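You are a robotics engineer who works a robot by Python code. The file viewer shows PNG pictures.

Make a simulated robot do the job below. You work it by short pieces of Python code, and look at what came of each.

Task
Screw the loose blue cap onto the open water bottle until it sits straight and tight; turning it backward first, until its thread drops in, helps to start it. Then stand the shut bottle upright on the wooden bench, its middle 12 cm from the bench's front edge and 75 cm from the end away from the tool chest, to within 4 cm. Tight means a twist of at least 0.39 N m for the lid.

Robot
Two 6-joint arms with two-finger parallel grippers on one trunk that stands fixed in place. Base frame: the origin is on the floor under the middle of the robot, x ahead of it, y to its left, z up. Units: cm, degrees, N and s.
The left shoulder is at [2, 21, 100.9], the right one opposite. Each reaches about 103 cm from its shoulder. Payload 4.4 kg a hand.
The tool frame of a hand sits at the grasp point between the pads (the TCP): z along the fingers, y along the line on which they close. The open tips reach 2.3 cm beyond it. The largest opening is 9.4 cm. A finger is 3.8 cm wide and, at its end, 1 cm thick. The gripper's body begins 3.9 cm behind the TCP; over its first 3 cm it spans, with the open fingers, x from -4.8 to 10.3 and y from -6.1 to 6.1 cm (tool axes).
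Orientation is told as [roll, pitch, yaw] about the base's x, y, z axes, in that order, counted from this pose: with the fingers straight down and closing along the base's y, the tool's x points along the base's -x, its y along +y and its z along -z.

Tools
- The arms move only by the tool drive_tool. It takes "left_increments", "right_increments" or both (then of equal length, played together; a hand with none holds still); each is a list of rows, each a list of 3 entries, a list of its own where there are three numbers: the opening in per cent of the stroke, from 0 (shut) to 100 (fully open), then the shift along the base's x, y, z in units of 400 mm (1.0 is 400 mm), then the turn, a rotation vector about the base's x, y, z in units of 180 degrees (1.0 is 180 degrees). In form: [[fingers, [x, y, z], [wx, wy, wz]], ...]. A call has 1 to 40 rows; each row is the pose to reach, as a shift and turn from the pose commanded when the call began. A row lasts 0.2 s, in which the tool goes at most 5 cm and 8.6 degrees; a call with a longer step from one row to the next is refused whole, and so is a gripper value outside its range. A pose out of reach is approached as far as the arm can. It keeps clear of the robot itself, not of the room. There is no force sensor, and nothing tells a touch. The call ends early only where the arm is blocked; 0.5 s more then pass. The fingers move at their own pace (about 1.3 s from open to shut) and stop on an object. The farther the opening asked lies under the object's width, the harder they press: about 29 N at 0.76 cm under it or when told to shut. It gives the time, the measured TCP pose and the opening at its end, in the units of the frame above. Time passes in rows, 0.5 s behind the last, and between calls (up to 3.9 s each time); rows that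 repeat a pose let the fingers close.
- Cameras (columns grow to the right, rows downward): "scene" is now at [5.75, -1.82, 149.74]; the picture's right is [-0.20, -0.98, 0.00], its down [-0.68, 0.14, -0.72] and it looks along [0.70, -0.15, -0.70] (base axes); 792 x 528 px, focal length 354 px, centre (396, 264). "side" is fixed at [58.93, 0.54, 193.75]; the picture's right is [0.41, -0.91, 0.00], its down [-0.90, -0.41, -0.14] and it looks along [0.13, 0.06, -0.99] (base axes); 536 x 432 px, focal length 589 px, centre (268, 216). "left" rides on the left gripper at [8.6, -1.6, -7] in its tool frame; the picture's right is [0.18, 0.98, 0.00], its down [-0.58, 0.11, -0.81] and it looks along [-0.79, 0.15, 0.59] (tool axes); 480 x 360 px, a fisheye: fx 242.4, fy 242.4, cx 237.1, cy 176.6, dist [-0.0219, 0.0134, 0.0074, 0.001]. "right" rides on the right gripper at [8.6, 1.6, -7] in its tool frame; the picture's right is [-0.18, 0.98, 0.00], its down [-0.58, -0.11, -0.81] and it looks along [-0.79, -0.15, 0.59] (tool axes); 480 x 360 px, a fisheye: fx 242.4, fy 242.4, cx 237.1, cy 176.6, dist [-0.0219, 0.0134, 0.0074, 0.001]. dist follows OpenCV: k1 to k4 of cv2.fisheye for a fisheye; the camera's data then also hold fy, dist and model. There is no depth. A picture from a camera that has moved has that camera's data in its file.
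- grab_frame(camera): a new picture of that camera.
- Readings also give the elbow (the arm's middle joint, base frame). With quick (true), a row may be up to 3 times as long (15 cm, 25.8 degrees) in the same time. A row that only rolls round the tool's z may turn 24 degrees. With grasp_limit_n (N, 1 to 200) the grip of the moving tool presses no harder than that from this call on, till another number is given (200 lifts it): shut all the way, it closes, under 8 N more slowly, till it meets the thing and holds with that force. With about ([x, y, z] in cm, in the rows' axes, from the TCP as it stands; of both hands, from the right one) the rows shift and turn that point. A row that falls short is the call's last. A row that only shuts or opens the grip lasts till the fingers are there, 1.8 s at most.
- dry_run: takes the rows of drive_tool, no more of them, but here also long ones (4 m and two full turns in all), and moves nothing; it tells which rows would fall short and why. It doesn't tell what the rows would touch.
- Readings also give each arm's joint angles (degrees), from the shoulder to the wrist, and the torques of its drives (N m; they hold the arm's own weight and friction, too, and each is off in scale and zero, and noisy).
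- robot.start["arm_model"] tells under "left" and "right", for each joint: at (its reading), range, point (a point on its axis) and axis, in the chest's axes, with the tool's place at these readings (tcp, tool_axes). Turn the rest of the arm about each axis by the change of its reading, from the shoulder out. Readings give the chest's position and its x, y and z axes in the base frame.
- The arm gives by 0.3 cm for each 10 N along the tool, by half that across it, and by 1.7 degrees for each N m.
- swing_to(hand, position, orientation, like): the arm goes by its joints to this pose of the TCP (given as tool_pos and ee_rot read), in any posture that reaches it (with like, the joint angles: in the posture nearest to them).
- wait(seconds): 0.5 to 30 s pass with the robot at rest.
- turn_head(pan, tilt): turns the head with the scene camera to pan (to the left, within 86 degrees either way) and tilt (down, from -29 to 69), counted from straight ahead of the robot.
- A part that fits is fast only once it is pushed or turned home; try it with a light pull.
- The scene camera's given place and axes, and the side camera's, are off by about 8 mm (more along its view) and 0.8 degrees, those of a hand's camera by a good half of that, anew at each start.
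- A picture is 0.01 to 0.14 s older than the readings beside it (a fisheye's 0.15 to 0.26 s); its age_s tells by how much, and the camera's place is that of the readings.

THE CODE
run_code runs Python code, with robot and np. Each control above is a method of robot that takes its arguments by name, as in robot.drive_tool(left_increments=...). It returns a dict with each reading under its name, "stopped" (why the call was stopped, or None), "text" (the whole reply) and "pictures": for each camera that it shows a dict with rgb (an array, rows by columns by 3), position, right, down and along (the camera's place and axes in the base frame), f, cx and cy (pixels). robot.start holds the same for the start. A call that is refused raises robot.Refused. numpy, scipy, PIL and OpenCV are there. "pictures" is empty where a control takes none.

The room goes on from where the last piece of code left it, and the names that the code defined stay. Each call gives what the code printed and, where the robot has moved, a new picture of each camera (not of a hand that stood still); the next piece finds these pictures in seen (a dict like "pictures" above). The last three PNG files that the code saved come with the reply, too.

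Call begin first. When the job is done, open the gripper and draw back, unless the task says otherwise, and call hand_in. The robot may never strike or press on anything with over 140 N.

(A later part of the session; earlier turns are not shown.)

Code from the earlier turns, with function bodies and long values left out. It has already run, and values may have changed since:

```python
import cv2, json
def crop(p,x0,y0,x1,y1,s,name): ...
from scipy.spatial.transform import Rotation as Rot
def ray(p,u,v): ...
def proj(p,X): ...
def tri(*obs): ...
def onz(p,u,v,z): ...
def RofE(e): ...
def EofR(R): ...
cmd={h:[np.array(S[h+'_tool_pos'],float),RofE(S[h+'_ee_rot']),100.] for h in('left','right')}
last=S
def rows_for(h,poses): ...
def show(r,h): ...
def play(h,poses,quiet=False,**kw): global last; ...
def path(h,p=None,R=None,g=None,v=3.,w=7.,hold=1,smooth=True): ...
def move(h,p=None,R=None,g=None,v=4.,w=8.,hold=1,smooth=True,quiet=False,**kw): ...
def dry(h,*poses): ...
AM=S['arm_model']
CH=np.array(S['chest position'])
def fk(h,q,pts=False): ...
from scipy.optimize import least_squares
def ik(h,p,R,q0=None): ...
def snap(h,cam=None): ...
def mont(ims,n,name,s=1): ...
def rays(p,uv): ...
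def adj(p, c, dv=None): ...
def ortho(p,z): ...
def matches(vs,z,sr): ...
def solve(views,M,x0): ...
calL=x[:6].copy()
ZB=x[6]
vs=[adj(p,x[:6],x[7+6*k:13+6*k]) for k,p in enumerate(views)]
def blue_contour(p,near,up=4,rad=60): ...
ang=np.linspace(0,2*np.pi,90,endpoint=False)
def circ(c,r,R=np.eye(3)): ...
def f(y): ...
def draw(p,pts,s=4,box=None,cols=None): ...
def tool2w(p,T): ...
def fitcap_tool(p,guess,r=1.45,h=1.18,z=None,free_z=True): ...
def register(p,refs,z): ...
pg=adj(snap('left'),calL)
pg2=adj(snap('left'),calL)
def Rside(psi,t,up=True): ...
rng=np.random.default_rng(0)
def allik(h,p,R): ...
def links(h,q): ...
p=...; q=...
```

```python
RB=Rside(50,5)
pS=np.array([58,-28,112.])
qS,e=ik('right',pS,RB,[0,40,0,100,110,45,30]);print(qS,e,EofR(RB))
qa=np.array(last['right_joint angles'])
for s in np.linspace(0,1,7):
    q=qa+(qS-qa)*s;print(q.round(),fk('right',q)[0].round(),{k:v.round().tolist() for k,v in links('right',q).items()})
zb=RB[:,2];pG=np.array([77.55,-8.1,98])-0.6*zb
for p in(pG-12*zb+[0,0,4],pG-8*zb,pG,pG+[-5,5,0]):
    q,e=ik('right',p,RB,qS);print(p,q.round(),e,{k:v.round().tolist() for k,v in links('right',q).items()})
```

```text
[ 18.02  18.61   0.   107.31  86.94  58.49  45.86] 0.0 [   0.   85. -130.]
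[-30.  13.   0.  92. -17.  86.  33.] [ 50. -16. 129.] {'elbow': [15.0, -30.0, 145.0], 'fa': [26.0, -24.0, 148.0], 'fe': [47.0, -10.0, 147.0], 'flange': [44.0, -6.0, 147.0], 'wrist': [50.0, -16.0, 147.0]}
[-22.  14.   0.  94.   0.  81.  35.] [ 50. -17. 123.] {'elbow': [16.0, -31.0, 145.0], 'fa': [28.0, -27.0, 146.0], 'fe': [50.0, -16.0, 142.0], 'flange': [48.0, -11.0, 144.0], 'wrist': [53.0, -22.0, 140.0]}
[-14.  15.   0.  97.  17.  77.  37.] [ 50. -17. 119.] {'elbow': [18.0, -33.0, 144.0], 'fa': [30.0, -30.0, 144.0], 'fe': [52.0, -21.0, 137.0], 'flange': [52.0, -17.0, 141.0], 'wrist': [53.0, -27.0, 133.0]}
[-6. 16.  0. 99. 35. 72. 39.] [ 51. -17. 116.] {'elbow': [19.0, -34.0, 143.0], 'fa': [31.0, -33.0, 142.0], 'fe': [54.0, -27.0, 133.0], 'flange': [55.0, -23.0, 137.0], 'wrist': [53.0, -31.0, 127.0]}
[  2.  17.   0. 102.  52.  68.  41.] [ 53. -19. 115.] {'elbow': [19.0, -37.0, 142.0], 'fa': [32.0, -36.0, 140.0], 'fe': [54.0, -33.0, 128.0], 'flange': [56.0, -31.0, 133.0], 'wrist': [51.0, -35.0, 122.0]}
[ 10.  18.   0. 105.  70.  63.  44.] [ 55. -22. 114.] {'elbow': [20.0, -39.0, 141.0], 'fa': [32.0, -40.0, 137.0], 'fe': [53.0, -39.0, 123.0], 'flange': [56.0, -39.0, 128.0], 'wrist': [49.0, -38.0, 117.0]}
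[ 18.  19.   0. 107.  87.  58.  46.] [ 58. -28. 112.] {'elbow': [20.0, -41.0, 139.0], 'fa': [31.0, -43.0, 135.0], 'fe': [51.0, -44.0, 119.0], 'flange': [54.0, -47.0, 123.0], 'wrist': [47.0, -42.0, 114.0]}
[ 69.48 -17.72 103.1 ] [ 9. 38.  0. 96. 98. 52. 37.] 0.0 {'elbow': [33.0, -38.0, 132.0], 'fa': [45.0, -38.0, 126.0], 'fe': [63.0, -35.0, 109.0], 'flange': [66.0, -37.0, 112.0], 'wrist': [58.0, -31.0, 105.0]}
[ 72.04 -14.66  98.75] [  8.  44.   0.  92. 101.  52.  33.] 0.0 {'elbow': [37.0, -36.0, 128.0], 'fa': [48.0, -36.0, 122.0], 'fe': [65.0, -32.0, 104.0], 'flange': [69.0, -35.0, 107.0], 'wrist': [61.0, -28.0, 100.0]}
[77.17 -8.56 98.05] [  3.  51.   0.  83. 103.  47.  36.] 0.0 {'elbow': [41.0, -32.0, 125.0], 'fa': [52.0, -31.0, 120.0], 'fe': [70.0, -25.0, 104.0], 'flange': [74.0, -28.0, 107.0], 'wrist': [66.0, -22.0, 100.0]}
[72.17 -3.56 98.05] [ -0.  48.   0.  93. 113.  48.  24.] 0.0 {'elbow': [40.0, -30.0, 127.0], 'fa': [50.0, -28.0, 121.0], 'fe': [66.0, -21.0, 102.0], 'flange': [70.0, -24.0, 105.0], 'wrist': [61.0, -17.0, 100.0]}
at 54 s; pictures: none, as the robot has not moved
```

```python
r=robot.swing_to(hand='right',position=pS.tolist(),orientation=EofR(RB).tolist(),like=qS.tolist());last=r;show(r,'right')
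cmd['right']=[pS.copy(),RB.copy(),100.]
print(Rot.from_matrix(RofE(r['right_ee_rot'])@RB.T).as_rotvec(degrees=True))
move('right',pG-10*zb+[0,0,1.5],v=3,hold=3)
```

```text
right t 58.1 pos [58.0, -27.94, 111.95] rot [-0.5, 85.2, -130.6] open 9.37 q [18.1, 18.6, 0.0, 107.4, 87.1, 58.4, 45.8] tq [-7.94, -26.11, 0.1, -10.12, 1.37, 0.86, -0.36] stop None
[ 0.18 -0.1  -0.1 ]
right t 60.9 pos [70.74, -16.08, 100.44] rot [0.5, 85.0, -129.8] open 9.37 q [8.9, 41.3, 0.0, 94.3, 100.1, 52.0, 33.5] tq [-10.54, -35.29, 0.29, -9.23, 1.27, 1.08, -0.33] stop None
at 61 s; pictures: scene, right, side
```

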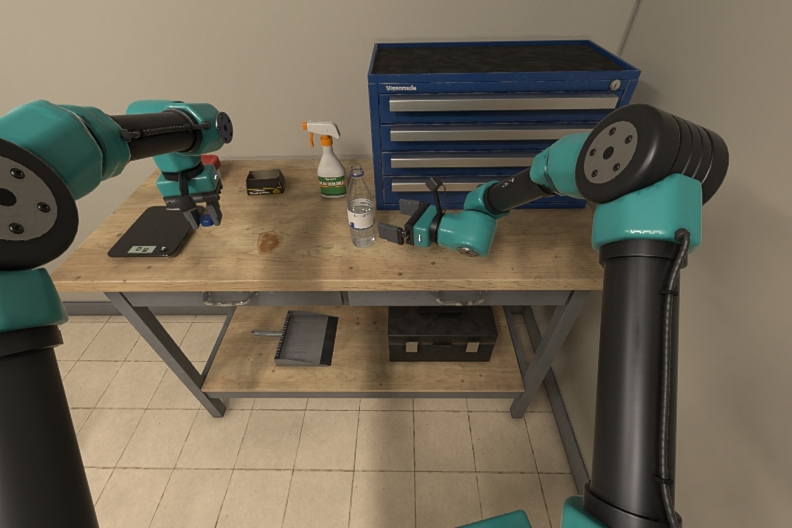

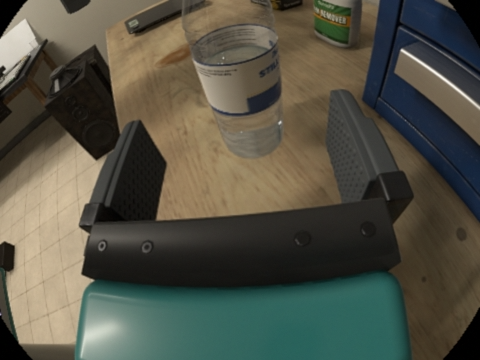

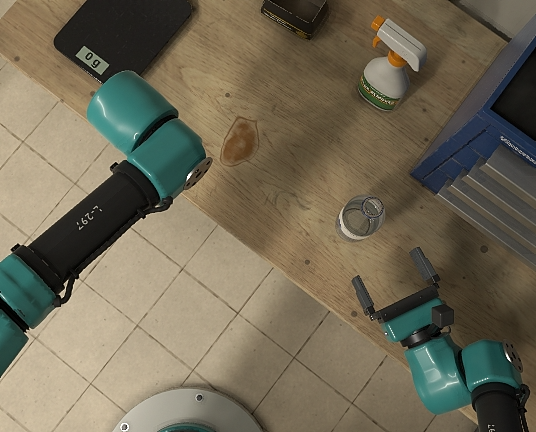

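```python
pr0=snap('right')
move('right',pG-6*zb,v=2,hold=0,quiet=True)
move('right',pG,v=1.2,hold=3)
pr=snap('right')
ims=[draw(p,[circ([77.55,-8.1,96.2],3.25)[::2],circ([77.55,-8.1,101.2],3.25)[::2]],2) for p in(pr0,pr)]
mont(ims,2,'a.png')
```

```text
right t 64.3 pos [77.16, -8.5, 98.0] rot [0.4, 84.9, -129.8] open 9.37 q [2.7, 50.5, 0.0, 82.8, 103.2, 47.3, 35.3] tq [-11.76, -38.81, 0.28, -10.04, 1.36, 1.06, -0.33] stop None
at 64 s; pictures: scene, right, side, a.png
```

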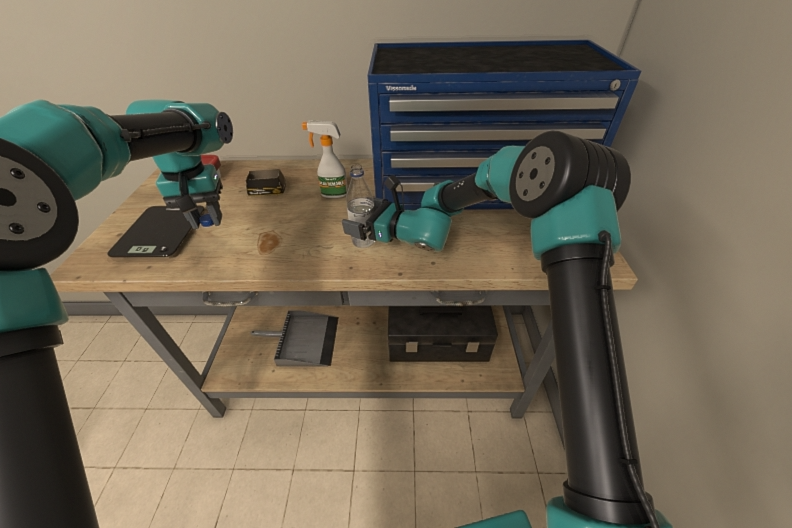

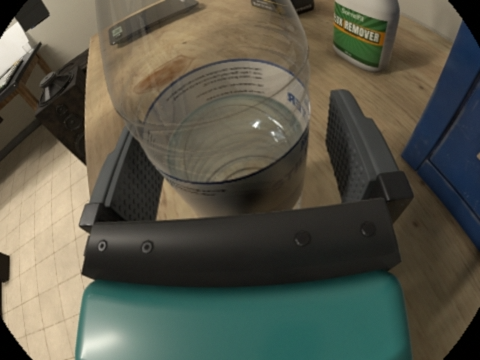

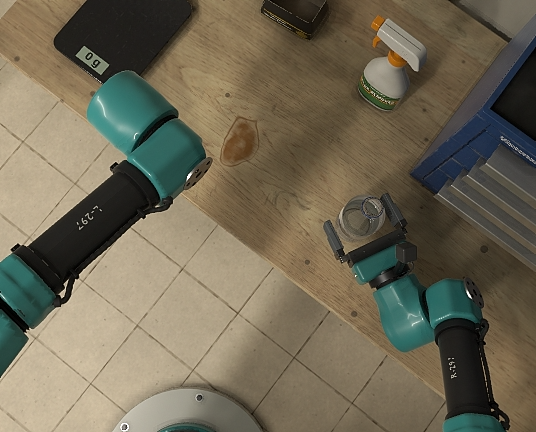

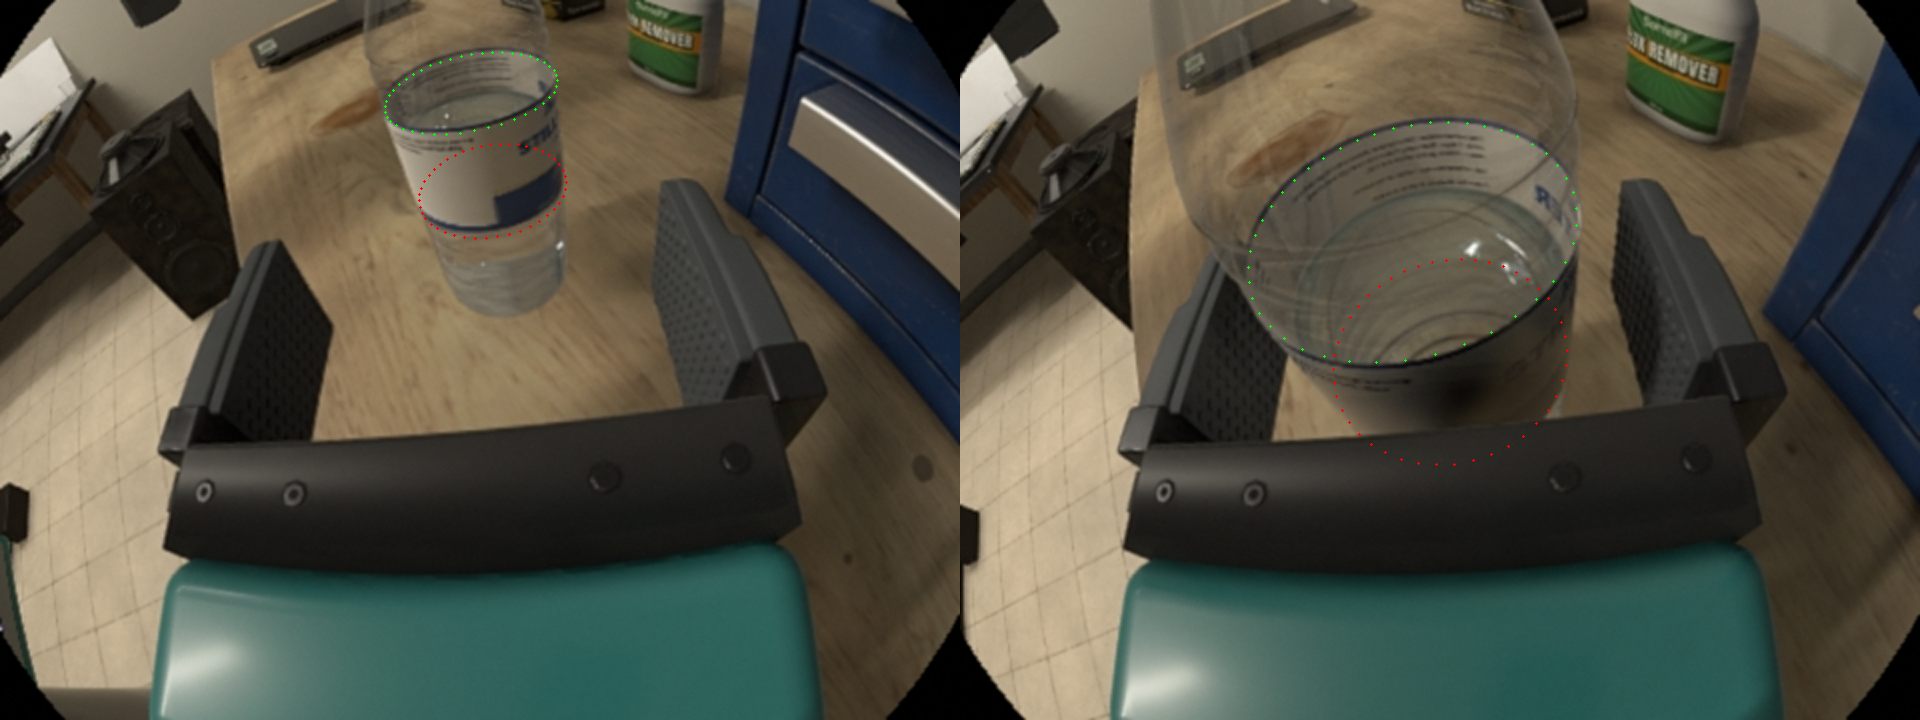

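```python
move('right',g=76,hold=2,grasp_limit_n=20)
move('right',g=0,hold=7,grasp_limit_n=20)
pr1=snap('right')
WB=np.array([72.5,-3.0]);dW=np.r_[WB-[77.55,-8.1],0]
move('right',pG+[0,0,1.2],v=.5,hold=1)
move('right',pG+dW+[0,0,1.2],v=1,hold=1)
move('right',pG+dW+[0,0,-.03],v=.3,hold=4)
pr2=snap('right')
mont([pr1,pr2],2,'a.png',2)
```

```text
right t 66.2 pos [77.16, -8.5, 98.0] rot [0.4, 84.9, -129.8] open 7.17 q [2.7, 50.5, 0.0, 82.8, 103.2, 47.3, 35.3] tq [-11.74, -38.09, 0.29, -10.18, 1.35, 1.01, -0.33] stop None
right t 68.4 pos [77.15, -8.49, 98.01] rot [-0.1, 85.0, -130.2] open 5.96 q [2.7, 50.5, 0.0, 82.8, 103.2, 47.3, 35.4] tq [-11.81, -38.15, 0.16, -10.23, 1.3, 1.12, -0.33] stop None
right t 69.5 pos [77.08, -8.54, 99.19] rot [0.1, 85.0, -129.9] open 5.96 q [2.3, 49.4, 0.0, 82.8, 102.6, 46.7, 36.7] tq [-12.46, -39.76, 0.25, -11.35, 1.67, 1.4, -0.32] stop None
right t 72.2 pos [72.07, -3.41, 99.29] rot [0.4, 85.0, -129.8] open 5.96 q [-1.0, 47.2, 0.0, 93.4, 113.2, 47.1, 24.7] tq [-11.45, -38.23, 0.06, -10.38, 1.64, 1.62, -0.32] stop None
right t 74.5 pos [72.14, -3.42, 98.07] rot [0.1, 85.0, -129.9] open 5.96 q [-0.5, 48.4, 0.0, 93.4, 113.7, 47.9, 23.4] tq [-11.71, -35.79, 0.1, -9.01, 1.19, 1.2, -0.36] stop None
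at 75 s; pictures: scene, right, side, a.png
```

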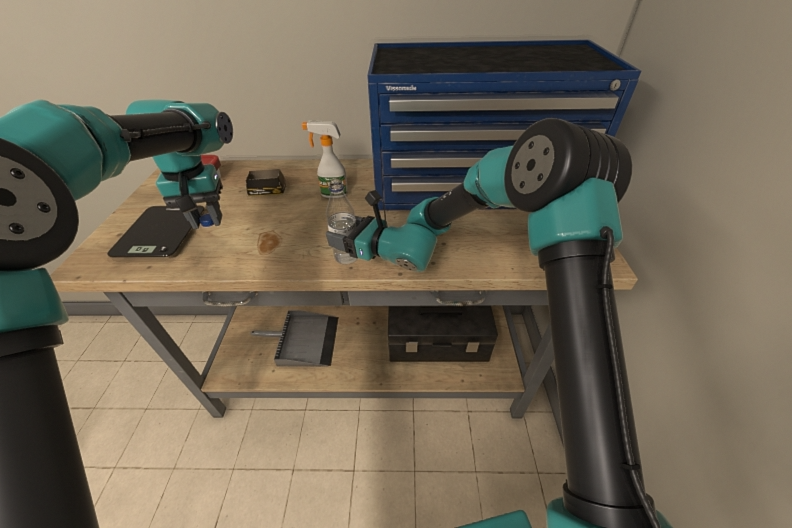

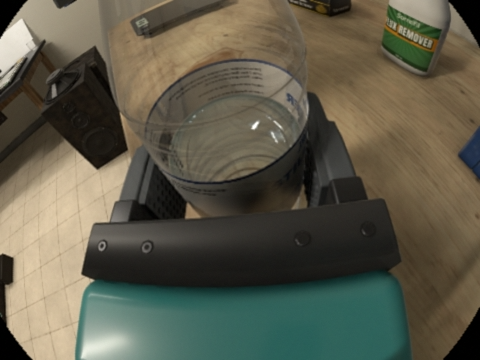

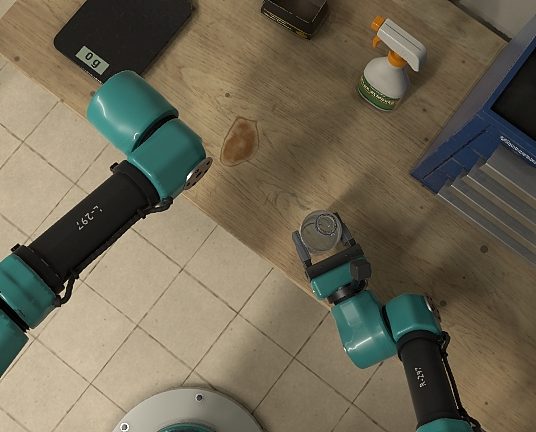

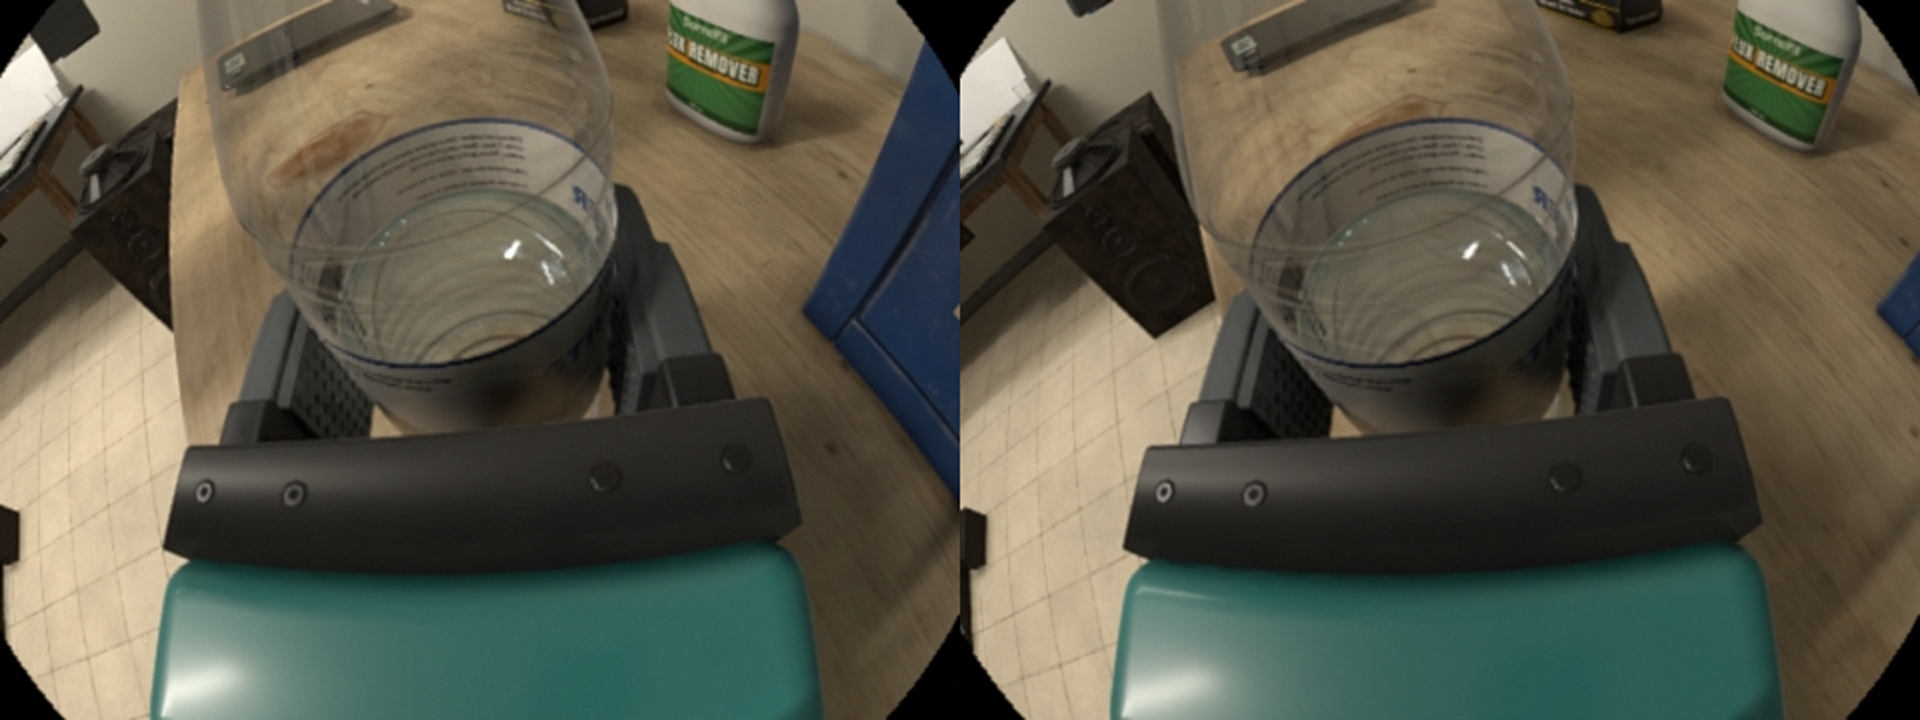

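```python
move('left',[70,20,118],v=3,hold=0,quiet=True)
move('left',[72.5,-3,117.5],v=3,hold=1)
move('left',[72.5,-3,116.2],v=.6,hold=4)
nv=[adj(snap('left'),calL)]
crop(nv[0],160,20,320,180,6,'a.png')
```

```text
left t 79.0 pos [72.66, -3.03, 117.52] rot [-0.1, 0.2, 0.1] open 3.08 q [-30.8, 55.2, 0.0, 43.2, -16.9, 92.2, 31.9] tq [-10.84, -31.16, 0.24, -14.86, -1.02, 0.09, -0.33] stop None
left t 80.7 pos [72.64, -3.01, 116.31] rot [-0.2, 0.2, 0.1] open 3.08 q [-30.5, 54.6, 0.0, 46.3, -17.0, 89.7, 32.3] tq [-11.0, -31.36, 0.04, -15.29, -1.08, 0.07, -0.26] stop None
at 81 s; pictures: scene, left, side, a.png
```

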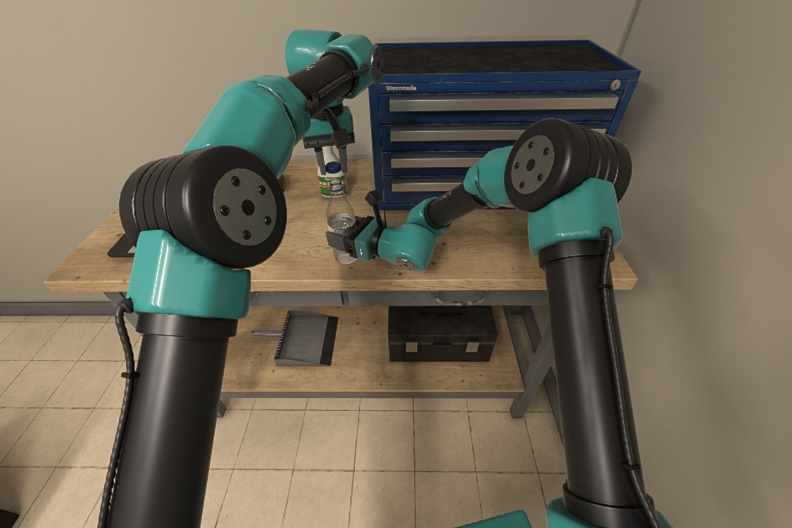

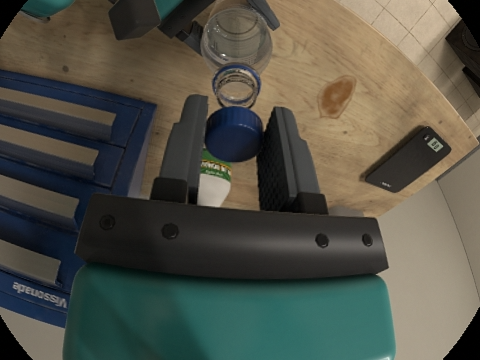

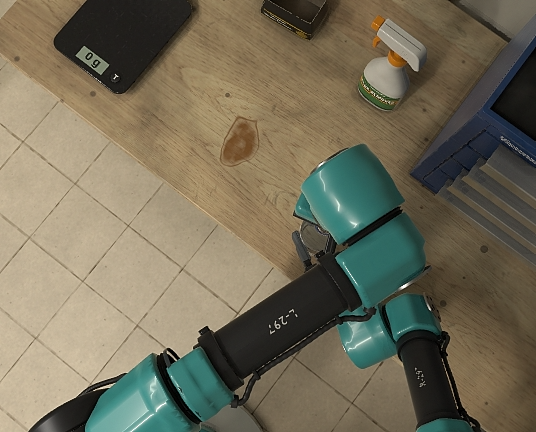

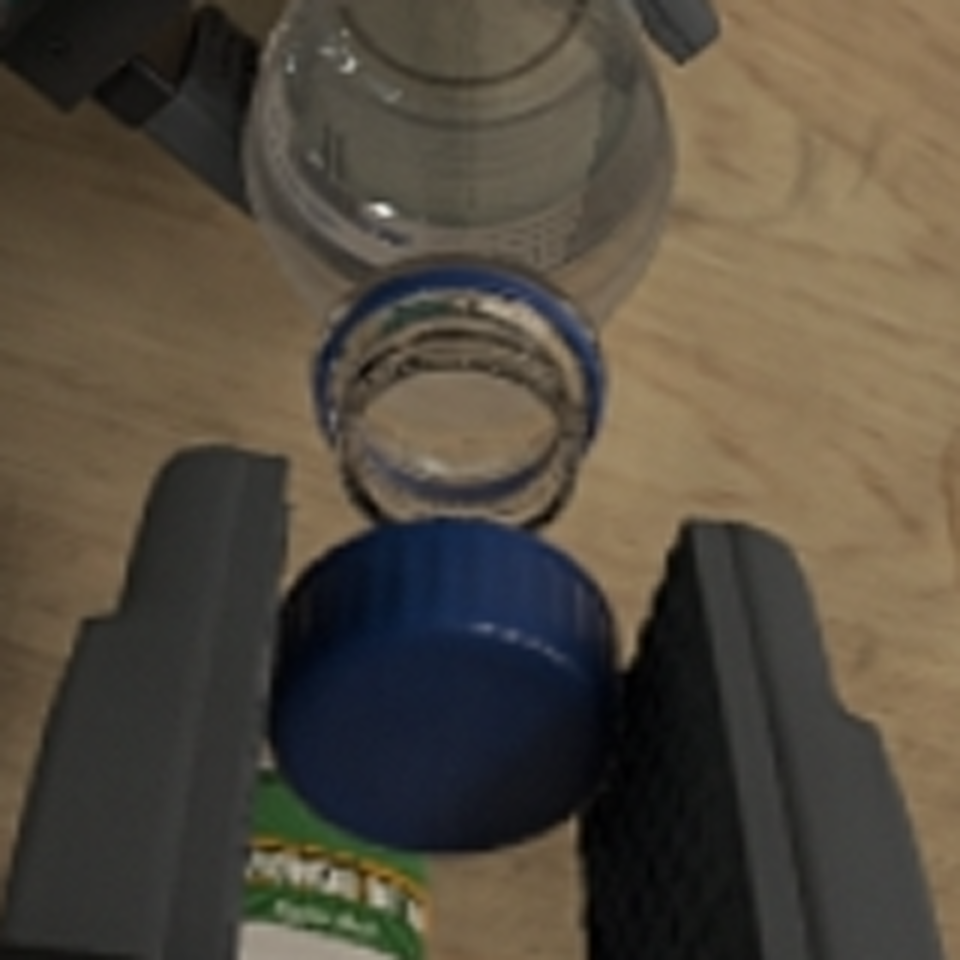

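```python
yaw=0.
def Rz(a): return RofE([0,0,a])
def turn(to,p=None,w=12.,hold=3,quiet=False,**kw):
    global yaw
    p0=cmd['left'][0].copy();p=p0 if p is None else np.array(p,float);g=cmd['left'][2];y0=yaw
    pure=np.allclose(p,p0)
    if not pure: w=min(w,8.4)
    n=max(1,int(np.ceil(abs(to-y0)/w)));k=max(1,int(160//w))
    poses=[(p0+(p-p0)*i/n,Rz(y0+(to-y0)*i/n),g) for i in range(1,n+1)]
    chunks=[poses[i:i+k] for i in range(0,n,k)];chunks[-1]=chunks[-1]+[poses[-1]]*hold
    for c in chunks: r=play('left',c,quiet=True,**kw)
    yaw=to
    if not quiet: show(r,'left')
    return r
for a in(90,-90,-180):
    turn(a,w=8.4);nv.append(adj(snap('left'),calL))
mont([cv2.resize(p['rgb'][45:125,197:277],None,fx=8,fy=8,interpolation=cv2.INTER_CUBIC) for p in nv],2,'a.png')
```

```text
left t 83.6 pos [72.6, -3.02, 116.31] rot [0.0, 0.2, 89.6] open 3.08 q [-30.6, 54.4, 0.0, 46.6, -17.0, 89.4, 122.1] tq [-10.64, -31.31, 0.37, -14.98, -1.07, 0.0, -0.34] stop None
left t 89.0 pos [72.64, -3.03, 116.29] rot [-0.1, 0.0, -89.9] open 3.08 q [-30.5, 54.5, 0.0, 46.4, -17.2, 89.7, -57.6] tq [-10.57, -31.33, 0.06, -15.19, -1.07, 0.04, -0.25] stop None
left t 91.9 pos [72.62, -3.04, 116.25] rot [-0.2, 0.0, -179.8] open 3.08 q [-30.6, 54.5, 0.0, 46.6, -17.3, 89.6, -147.5] tq [-10.91, -31.46, 0.12, -15.37, -1.11, 0.01, -0.24] stop None
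at 92 s; pictures: scene, left, side, a.png
```

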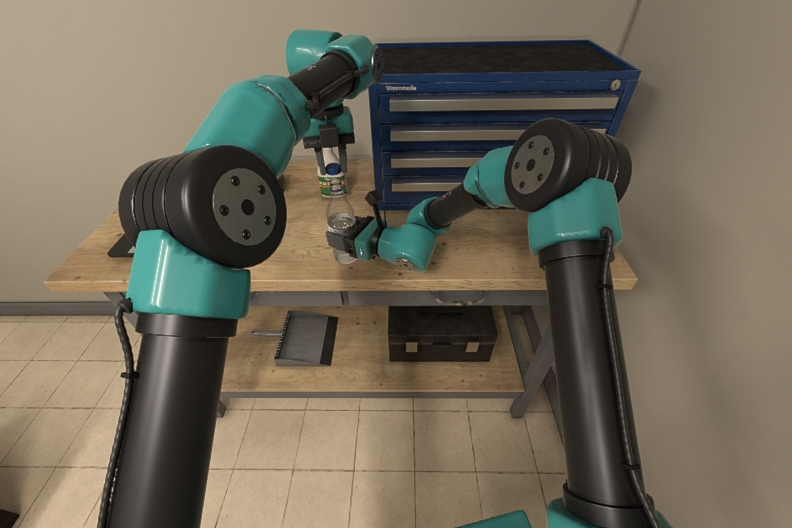

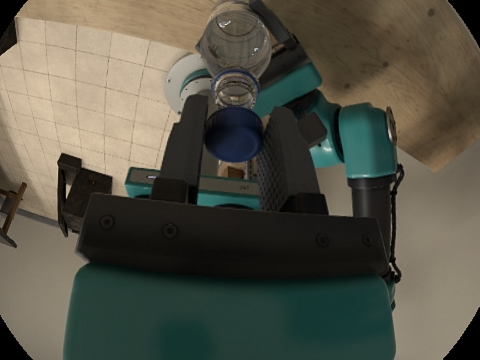

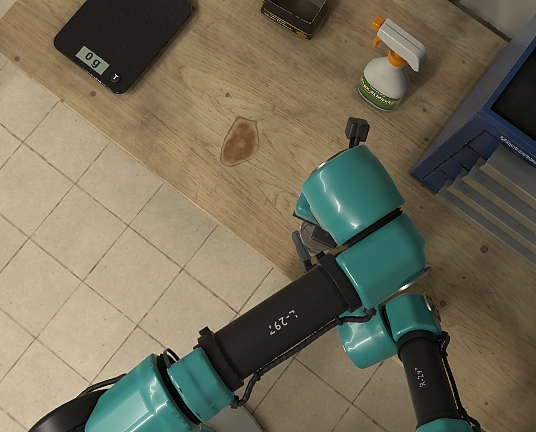

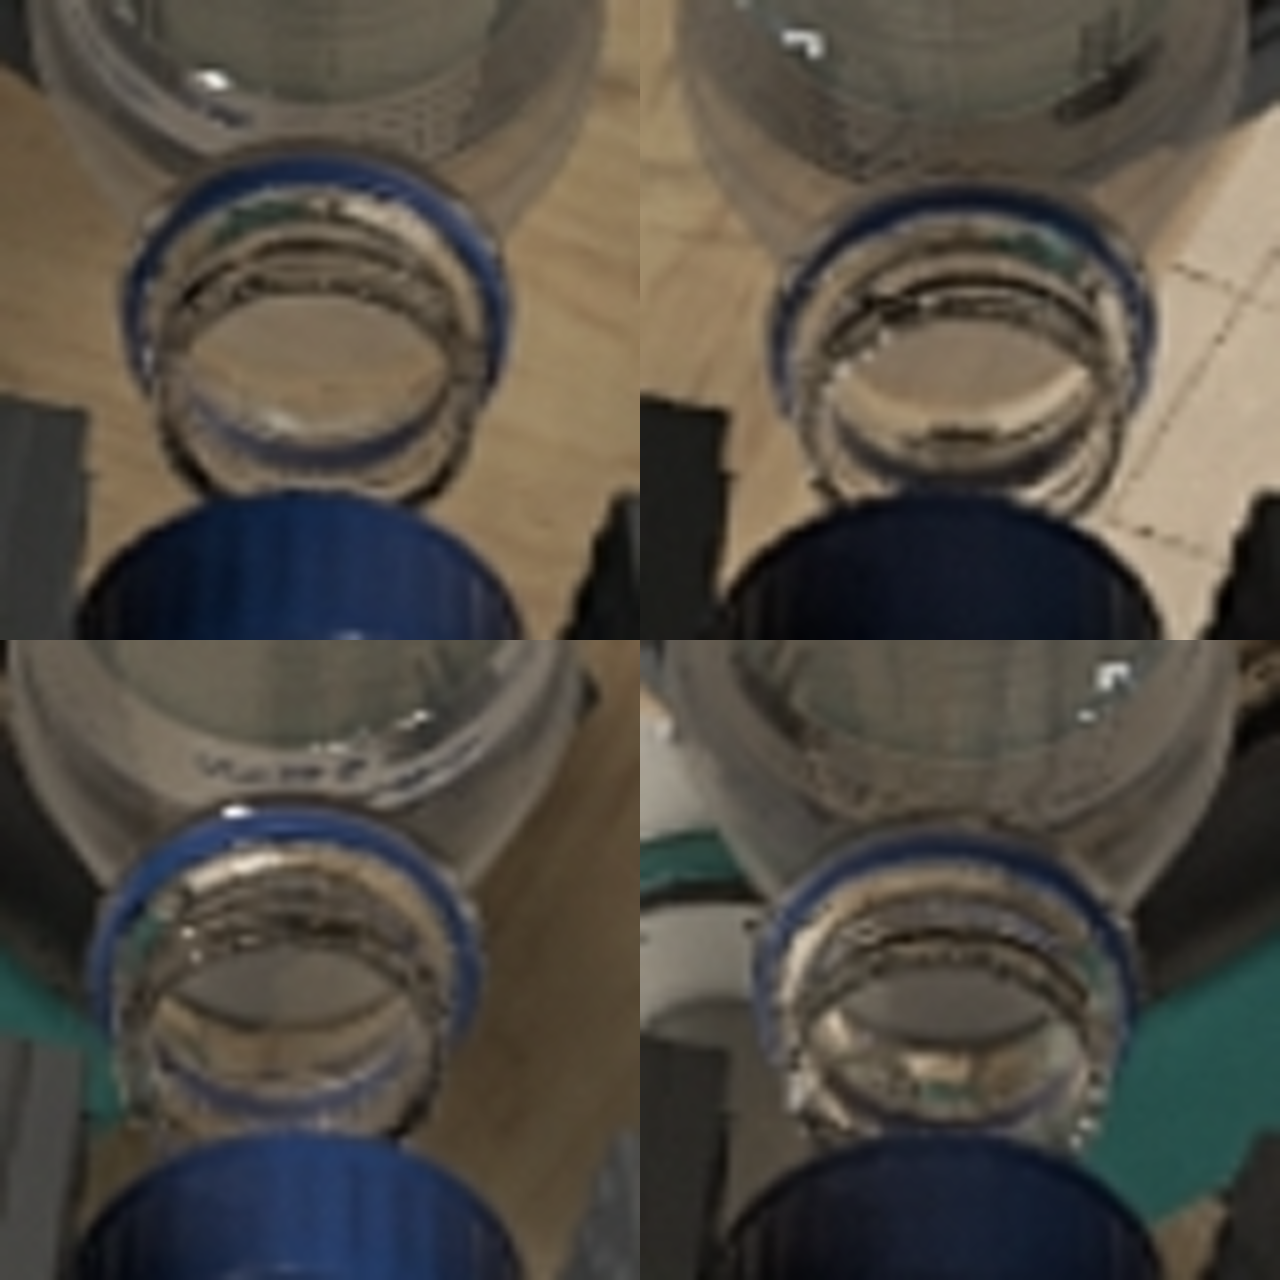

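```python
from scipy.ndimage import map_coordinates
from scipy.optimize import minimize
def blueness(p):
    im=p['rgb'].astype(np.float32);return (im[...,2]-im[...,0])/(im.sum(2)+40)
def ringpts(p,c,r,span=95):
    d=p['position']-c;a0=np.arctan2(d[1],d[0]);out=[]
    B=blueness(p)
    for a in a0+np.radians(np.linspace(-span,span,31)):
        P=np.array(c)+r*np.array([np.cos(a),np.sin(a),0]);P2=np.array(c)+r*np.array([np.cos(a+.01),np.sin(a+.01),0])
        u=proj(p,P);t=proj(p,P2)-u;t/=np.linalg.norm(t);n=np.array([-t[1],t[0]])
        s=np.linspace(-6,6,61);uv=u+s[:,None]*n;b=map_coordinates(B,[uv[:,1],uv[:,0]],order=1)
        w=np.clip(b-max(b.max()*.5,.0),0,None)
        if b.max()>.04: out.append((w[:,None]*uv).sum(0)/w.sum())
    return np.array(out)
def fitring(ps,c0,r0=1.45,fix=None):
    y=np.r_[c0,r0]
    for it in range(3):
        U=[ringpts(p,y[:3],y[3]) for p in ps]
        def f(y):
            e=[]
            for p,u in zip(ps,U):
                d=rays(p,u);X=p['position']+d*((y[2]-p['position'][2])/d[:,2])[:,None]
                e.append(np.linalg.norm(X[:,:2]-y[:2],axis=1)-y[3])
            e=np.concatenate(e)
            if fix is not None: e=np.r_[e,30*(y[2]-fix[0]),30*(y[3]-fix[1])]
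            return e
        s=least_squares(f,y,loss='soft_l1',f_scale=.02);y=s.x
    return y,np.std(s.fun)
y,e=fitring(nv,[72.55,-3.1,109.8]);print(y,e);ring=y
for p in nv: 
    yy_,e=fitring([p],y[:3],y[3],fix=y[2:]);print(yy_,e,(yy_[:3]-p['tp'])@p['tR'])
ims=[]
for p in nv:
    ims.append(draw(p,[circ(y[:3],y[3])[::2],circ([y[0],y[1],111.15],1.25)[::2],tool2w(p,circ([-.1,0,2.38],1.55))[::2]],8,(197,45,277,125)))
mont(ims,2,'a.png')
```

```text
[ 72.4   -2.91 110.23   1.48] 0.06855182908464708
[ 72.41  -2.89 110.23   1.48] 0.013748221086098385 [0.21 0.14 6.08]
[ 72.23  -3.   110.23   1.48] 0.004549464918039485 [-0.04  0.37  6.08]
[ 72.42  -2.85 110.23   1.48] 0.030514559509203974 [ 0.18 -0.21  6.06]
[ 72.35  -2.99 110.23   1.48] 0.05718808911439928 [-0.27 -0.03  6.02]
at 92 s; pictures: a.png
```

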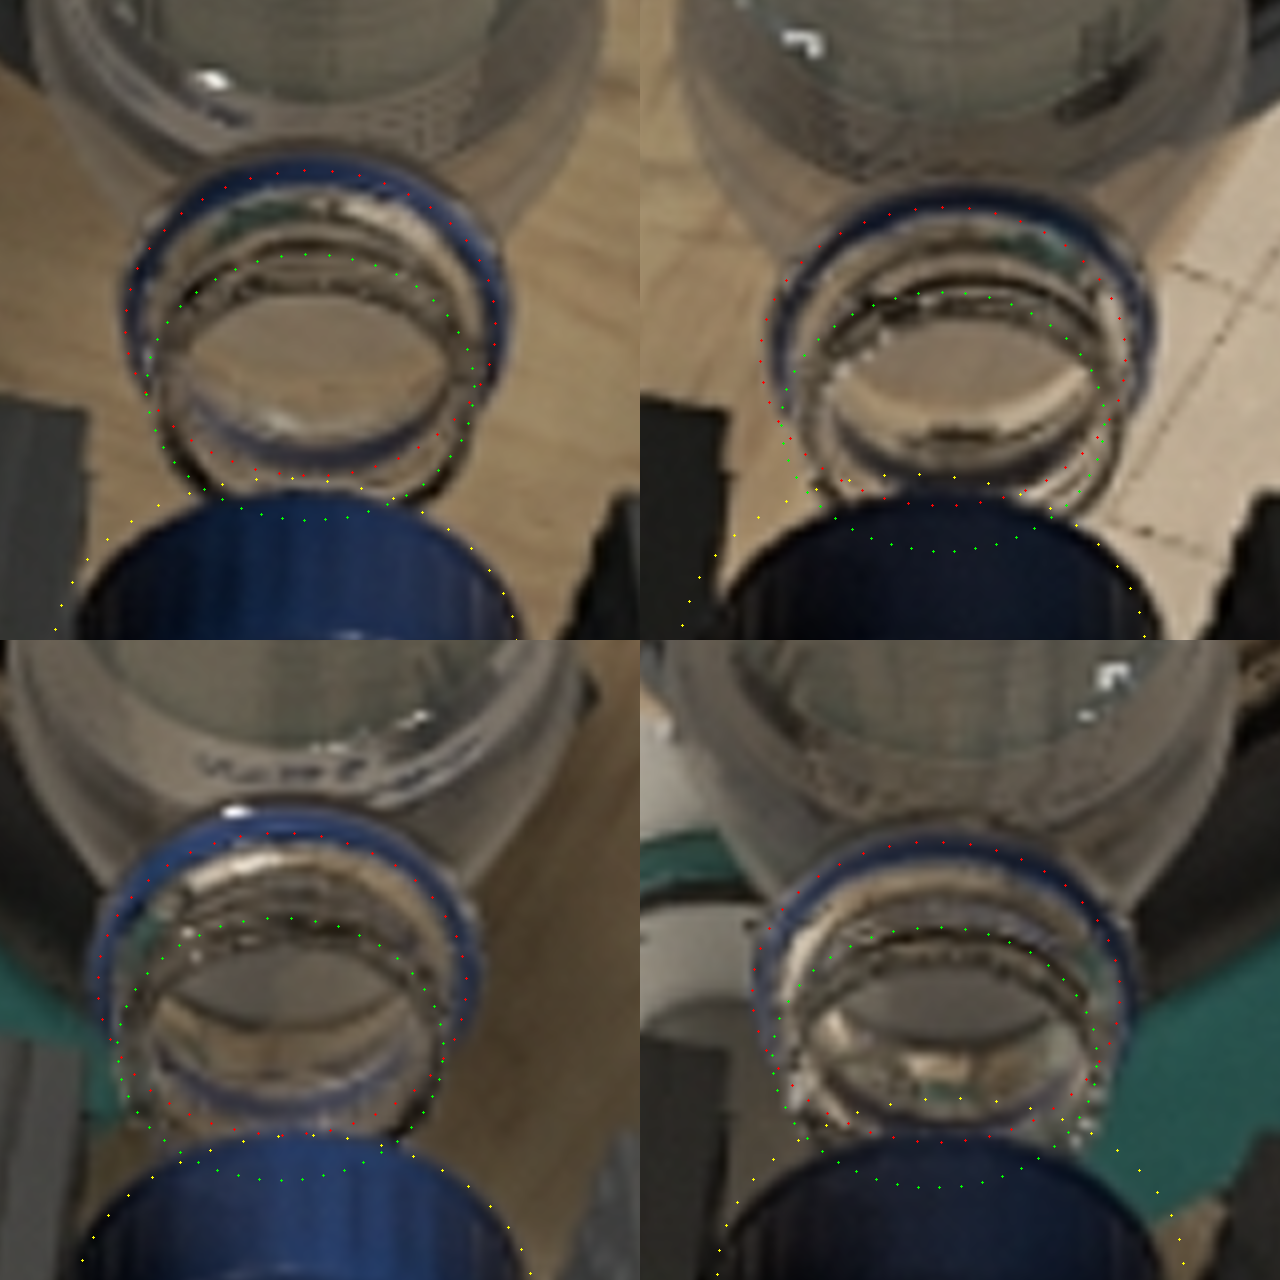

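```python
calL2=calL.copy();calL2[1]-=.065
move('left',[72.5,-3,118],v=1,quiet=True)
turn(0,w=16,quiet=True)
move('left',[73,22,118],v=4,hold=0,quiet=True)
move('left',[77,25,95],v=4,hold=0,quiet=True)
move('left',[77,25,92.8],v=.8,hold=2)
move('left',[77,25,92.36],v=.2,hold=3)
```

```text
left t 102.7 pos [77.08, 24.99, 92.74] rot [0.0, -0.1, -0.3] open 3.08 q [-4.6, 53.4, 0.0, 69.3, -23.0, 61.1, 16.3] tq [-12.11, -32.72, 0.11, -14.69, -0.91, 0.11, -0.31] stop None
left t 104.2 pos [77.13, 24.98, 92.49] rot [0.0, -0.2, -0.3] open 3.08 q [-4.6, 53.4, 0.0, 69.6, -23.1, 60.6, 16.5] tq [-10.47, -29.51, -0.02, -12.02, -0.75, 0.01, -0.28] stop None
at 104 s; pictures: scene, left, side
```

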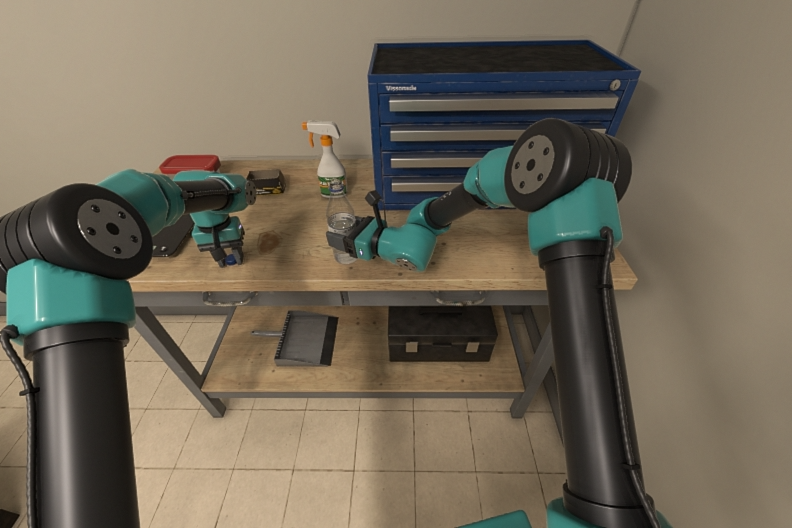

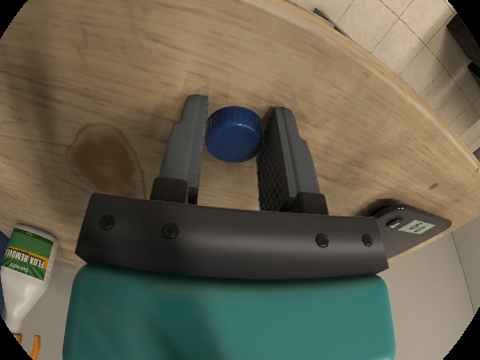

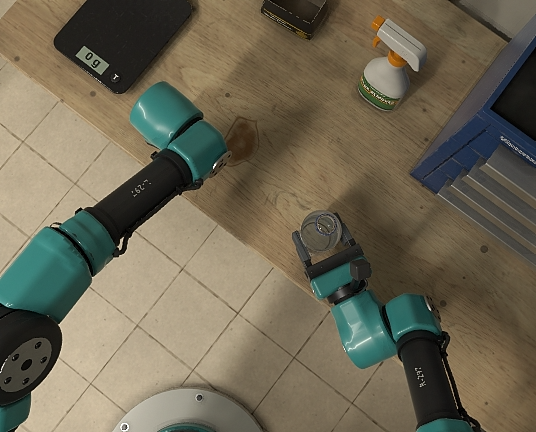

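```python
move('left',[77,25,92.48],v=.2,hold=1,quiet=True)
move('left',g=62,hold=3,quiet=True)
move('left',[77,25,92.8],v=.2,hold=3)
cvw=[adj(snap('left'),calL2)]
for a in(90,0,-90,-180):
    turn(a,w=12);cvw.append(adj(snap('left'),calL2))
for p in cvw: print(fitcap_tool(p,[0,0,2.6]))
```

```text
left t 107.4 pos [77.01, 25.0, 92.79] rot [0.0, -0.2, -0.3] open 5.88 q [-4.6, 53.2, 0.0, 69.6, -23.0, 60.9, 16.3] tq [-11.87, -32.29, 0.38, -14.15, -0.95, 0.04, -0.29] stop None
left t 109.7 pos [77.03, 25.02, 92.81] rot [0.2, -0.1, 90.1] open 5.88 q [-4.6, 53.3, 0.0, 69.4, -23.0, 61.2, 106.6] tq [-12.07, -32.79, 0.2, -13.67, -0.93, -0.05, -0.33] stop None
left t 112.0 pos [77.08, 25.05, 92.71] rot [0.0, -0.2, 0.1] open 5.88 q [-4.6, 53.1, 0.0, 69.9, -23.2, 60.6, 16.6] tq [-12.27, -32.19, 0.15, -14.21, -0.99, 0.04, -0.24] stop None
left t 114.3 pos [77.16, 25.01, 92.83] rot [-0.1, 0.2, -90.2] open 5.88 q [-4.7, 53.3, 0.0, 69.4, -23.1, 61.2, -73.6] tq [-12.28, -32.6, -0.06, -14.06, -0.98, -0.05, -0.25] stop None
left t 116.6 pos [77.13, 25.04, 92.81] rot [-0.3, 0.0, 180.0] open 5.88 q [-4.6, 53.1, 0.0, 69.8, -23.3, 60.8, -163.2] tq [-12.18, -32.56, 0.03, -14.06, -0.99, 0.01, -0.22] stop None
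(array([-0.12, -0.14,  2.53]), np.float64(0.3049517237454153))
(array([-0.04, -0.3 ,  2.78]), np.float64(0.9102840926387775))
(array([-0.03, -0.13,  2.58]), np.float64(0.2834973721766031))
(array([0.16, 0.08, 2.69]), np.float64(0.2833484078884253))
(array([0.19, 0.08, 2.68]), np.float64(0.6818093367744302))
at 117 s; pictures: scene, left, side
```

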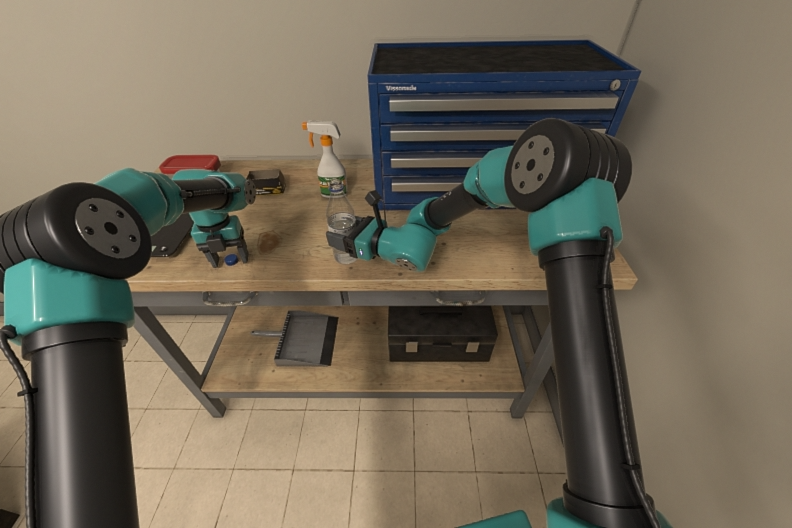

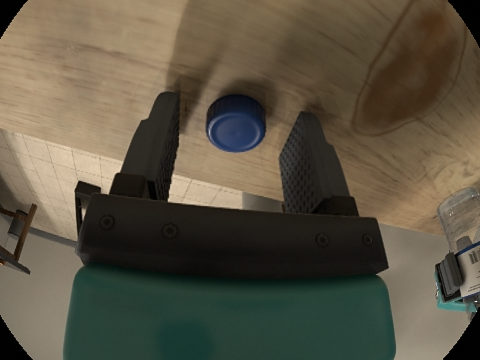

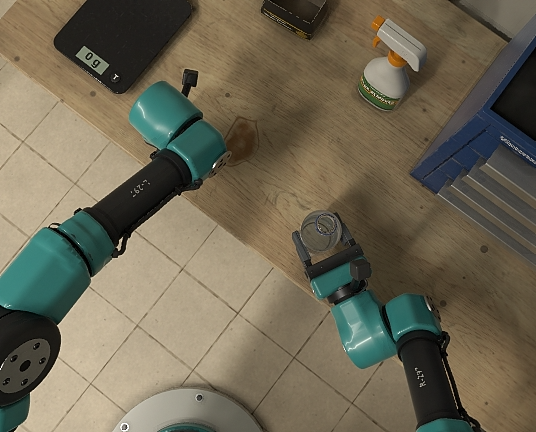

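```python
from scipy.spatial import ConvexHull
def capT(y,r=1.53,h=1.27,ch=.14,R=np.eye(3)):
    y=np.asarray(y,float);a=R[:,2]
    return np.r_[circ(y,r-.03,R),circ(y-a*.06,r,R),circ(y-a*(h-ch),r,R),circ(y-a*h,r-ch,R)]
def edgepts(p,T,sw=3.5,skip=None):
    uv=proj(p,tool2w(p,T));Rr=cv2.GaussianBlur(p['rgb'][...,0].astype(np.float32),(0,0),.5);out=[];ds=[]
    for d in np.c_[np.cos(ang[::2]),np.sin(ang[::2])]:
        if skip is not None and abs(d[0])>skip: continue
        u=uv[np.argmax(uv@d)];s=np.linspace(-sw,sw,71);L=u+s[:,None]*d
        b=map_coordinates(Rr,[L[:,1],L[:,0]],order=3);g=np.gradient(b,s)
        if g.max()<8: continue
        w=np.clip(g-.6*g.max(),0,None);out.append(u@d+(w*s).sum()/w.sum());ds.append(d)
    return np.array(ds),np.array(out)
def fitcap2(p,y0,fixz=True,skip=None,**kw):
    y=np.array(y0,float)
    for sw in(5,3,2.5):
        D,o=edgepts(p,capT(y,**kw),sw,skip)
        def f(x):
            yy=np.r_[x[:2],y0[2] if fixz else x[2]]
            return np.r_[(proj(p,tool2w(p,capT(yy,**kw)))@D.T).max(0)-o,1e-3*(x[2]-y0[2])]
        s=least_squares(f,y,loss='soft_l1',f_scale=.2);y=s.x
    return y,round(float(np.mean(s.fun)),2),round(float(np.std(s.fun)),2),len(o)
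for p in cvw: print(fitcap2(p,[0,0,2.7]),fitcap2(p,[0,0,2.7],False))
mont([draw(p,[tool2w(p,capT(fitcap2(p,[0,0,2.7])[0])[::2])],7,(195,85,275,165)) for p in cvw],3,'a.png')
```

```text
(array([-0.26, -0.13,  2.7 ]), -0.15, 0.39, 45) (array([-0.22, -0.14,  2.64]), 0.02, 0.4, 45)
(array([ 0.05, -0.31,  2.7 ]), -0.16, 0.39, 45) (array([ 0.11, -0.32,  2.62]), 0.06, 0.38, 45)
(array([-0.13, -0.13,  2.7 ]), -0.0, 0.39, 45) (array([-0.12, -0.14,  2.69]), 0.02, 0.39, 45)
(array([0.16, 0.09, 2.7 ]), 0.4, 0.58, 45) (array([0.09, 0.1 , 2.8 ]), 0.12, 0.55, 45)
(array([0.19, 0.06, 2.7 ]), -0.17, 0.44, 45) (array([0.23, 0.06, 2.64]), 0.0, 0.44, 45)
at 117 s; pictures: a.png
```

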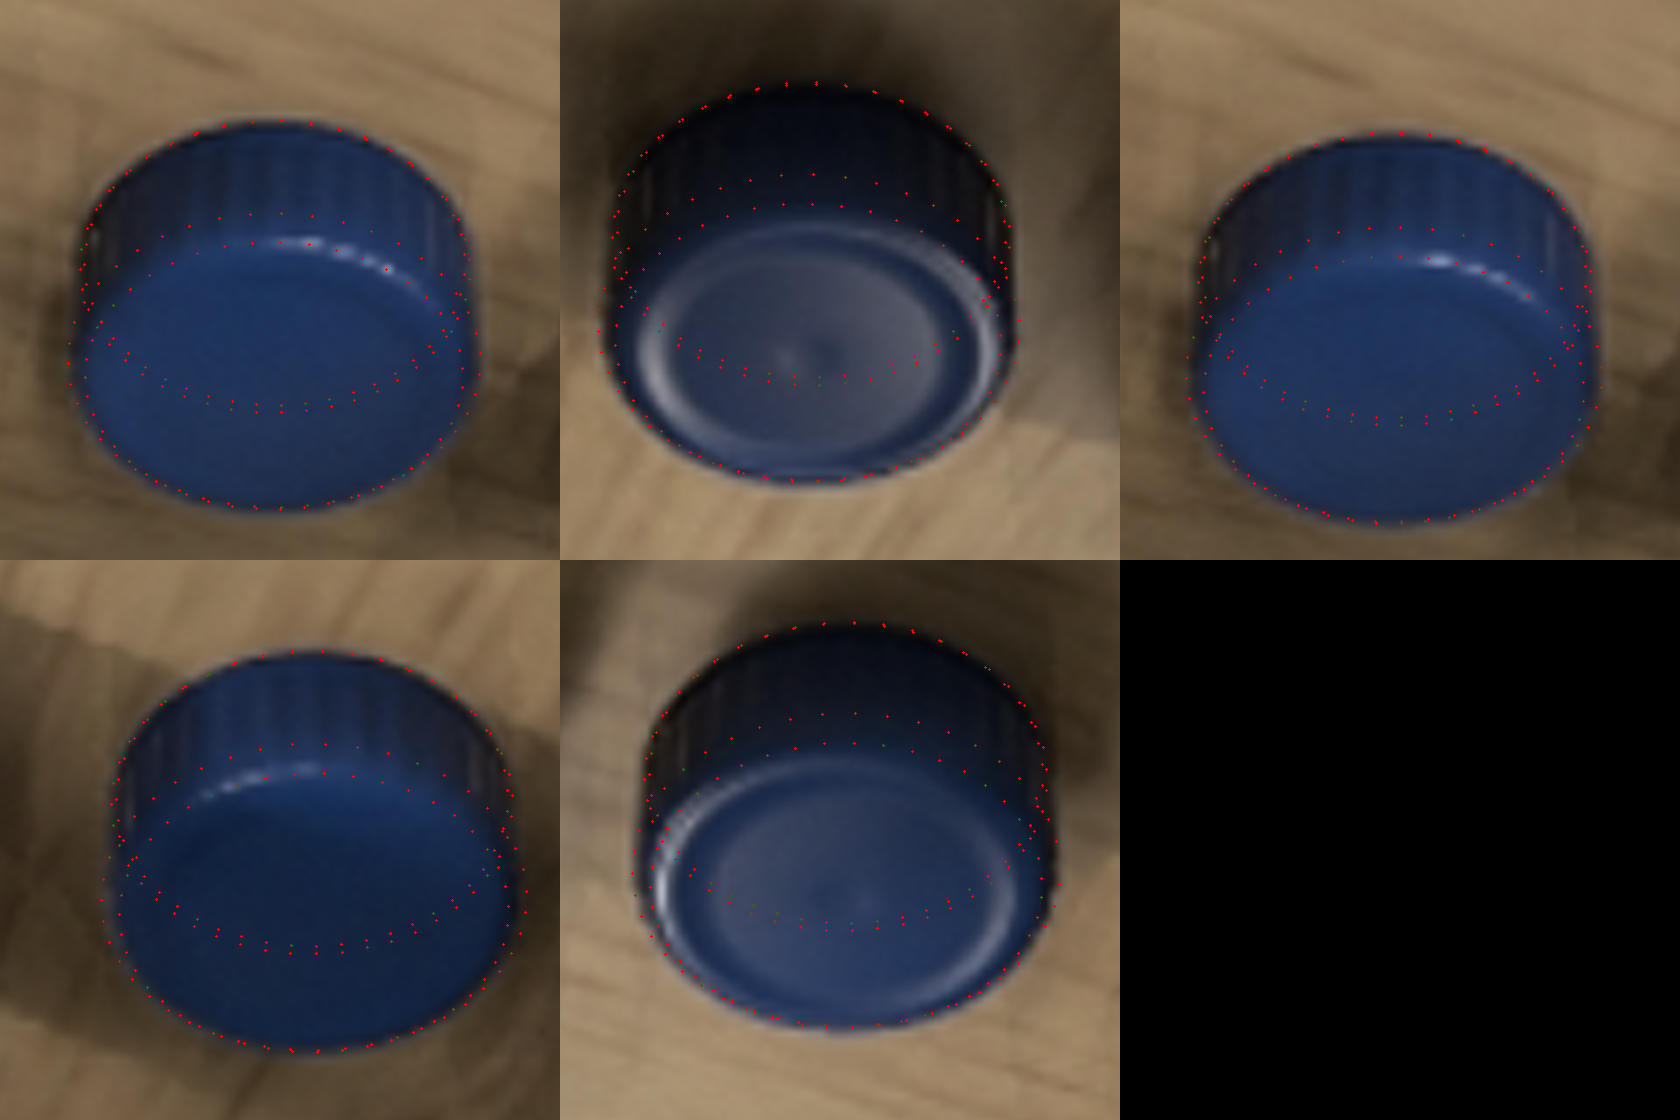

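```python
calL2=calL.copy();calL2[1]-=.02
turn(0,w=12,quiet=True)
move('left',[77.2,24.98,92.62],v=.15,hold=4)
p=adj(snap('left'),calL2);print(fitcap2(p,[0,0,p['tp'][2]-90.09]),fitcap2(p,[0,0,2.5],False))
```

```text
left t 122.2 pos [77.32, 24.94, 92.75] rot [0.0, 0.2, 0.1] open 5.88 q [-4.6, 53.7, 0.0, 68.8, -22.9, 61.3, 16.5] tq [-12.22, -32.68, 0.16, -13.89, -0.93, 0.04, -0.3] stop None
(array([0.06, 0.02, 2.66]), -0.18, 0.48, 45) (array([0.12, 0.  , 2.58]), 0.05, 0.48, 45)
at 122 s; pictures: scene, left, side
```

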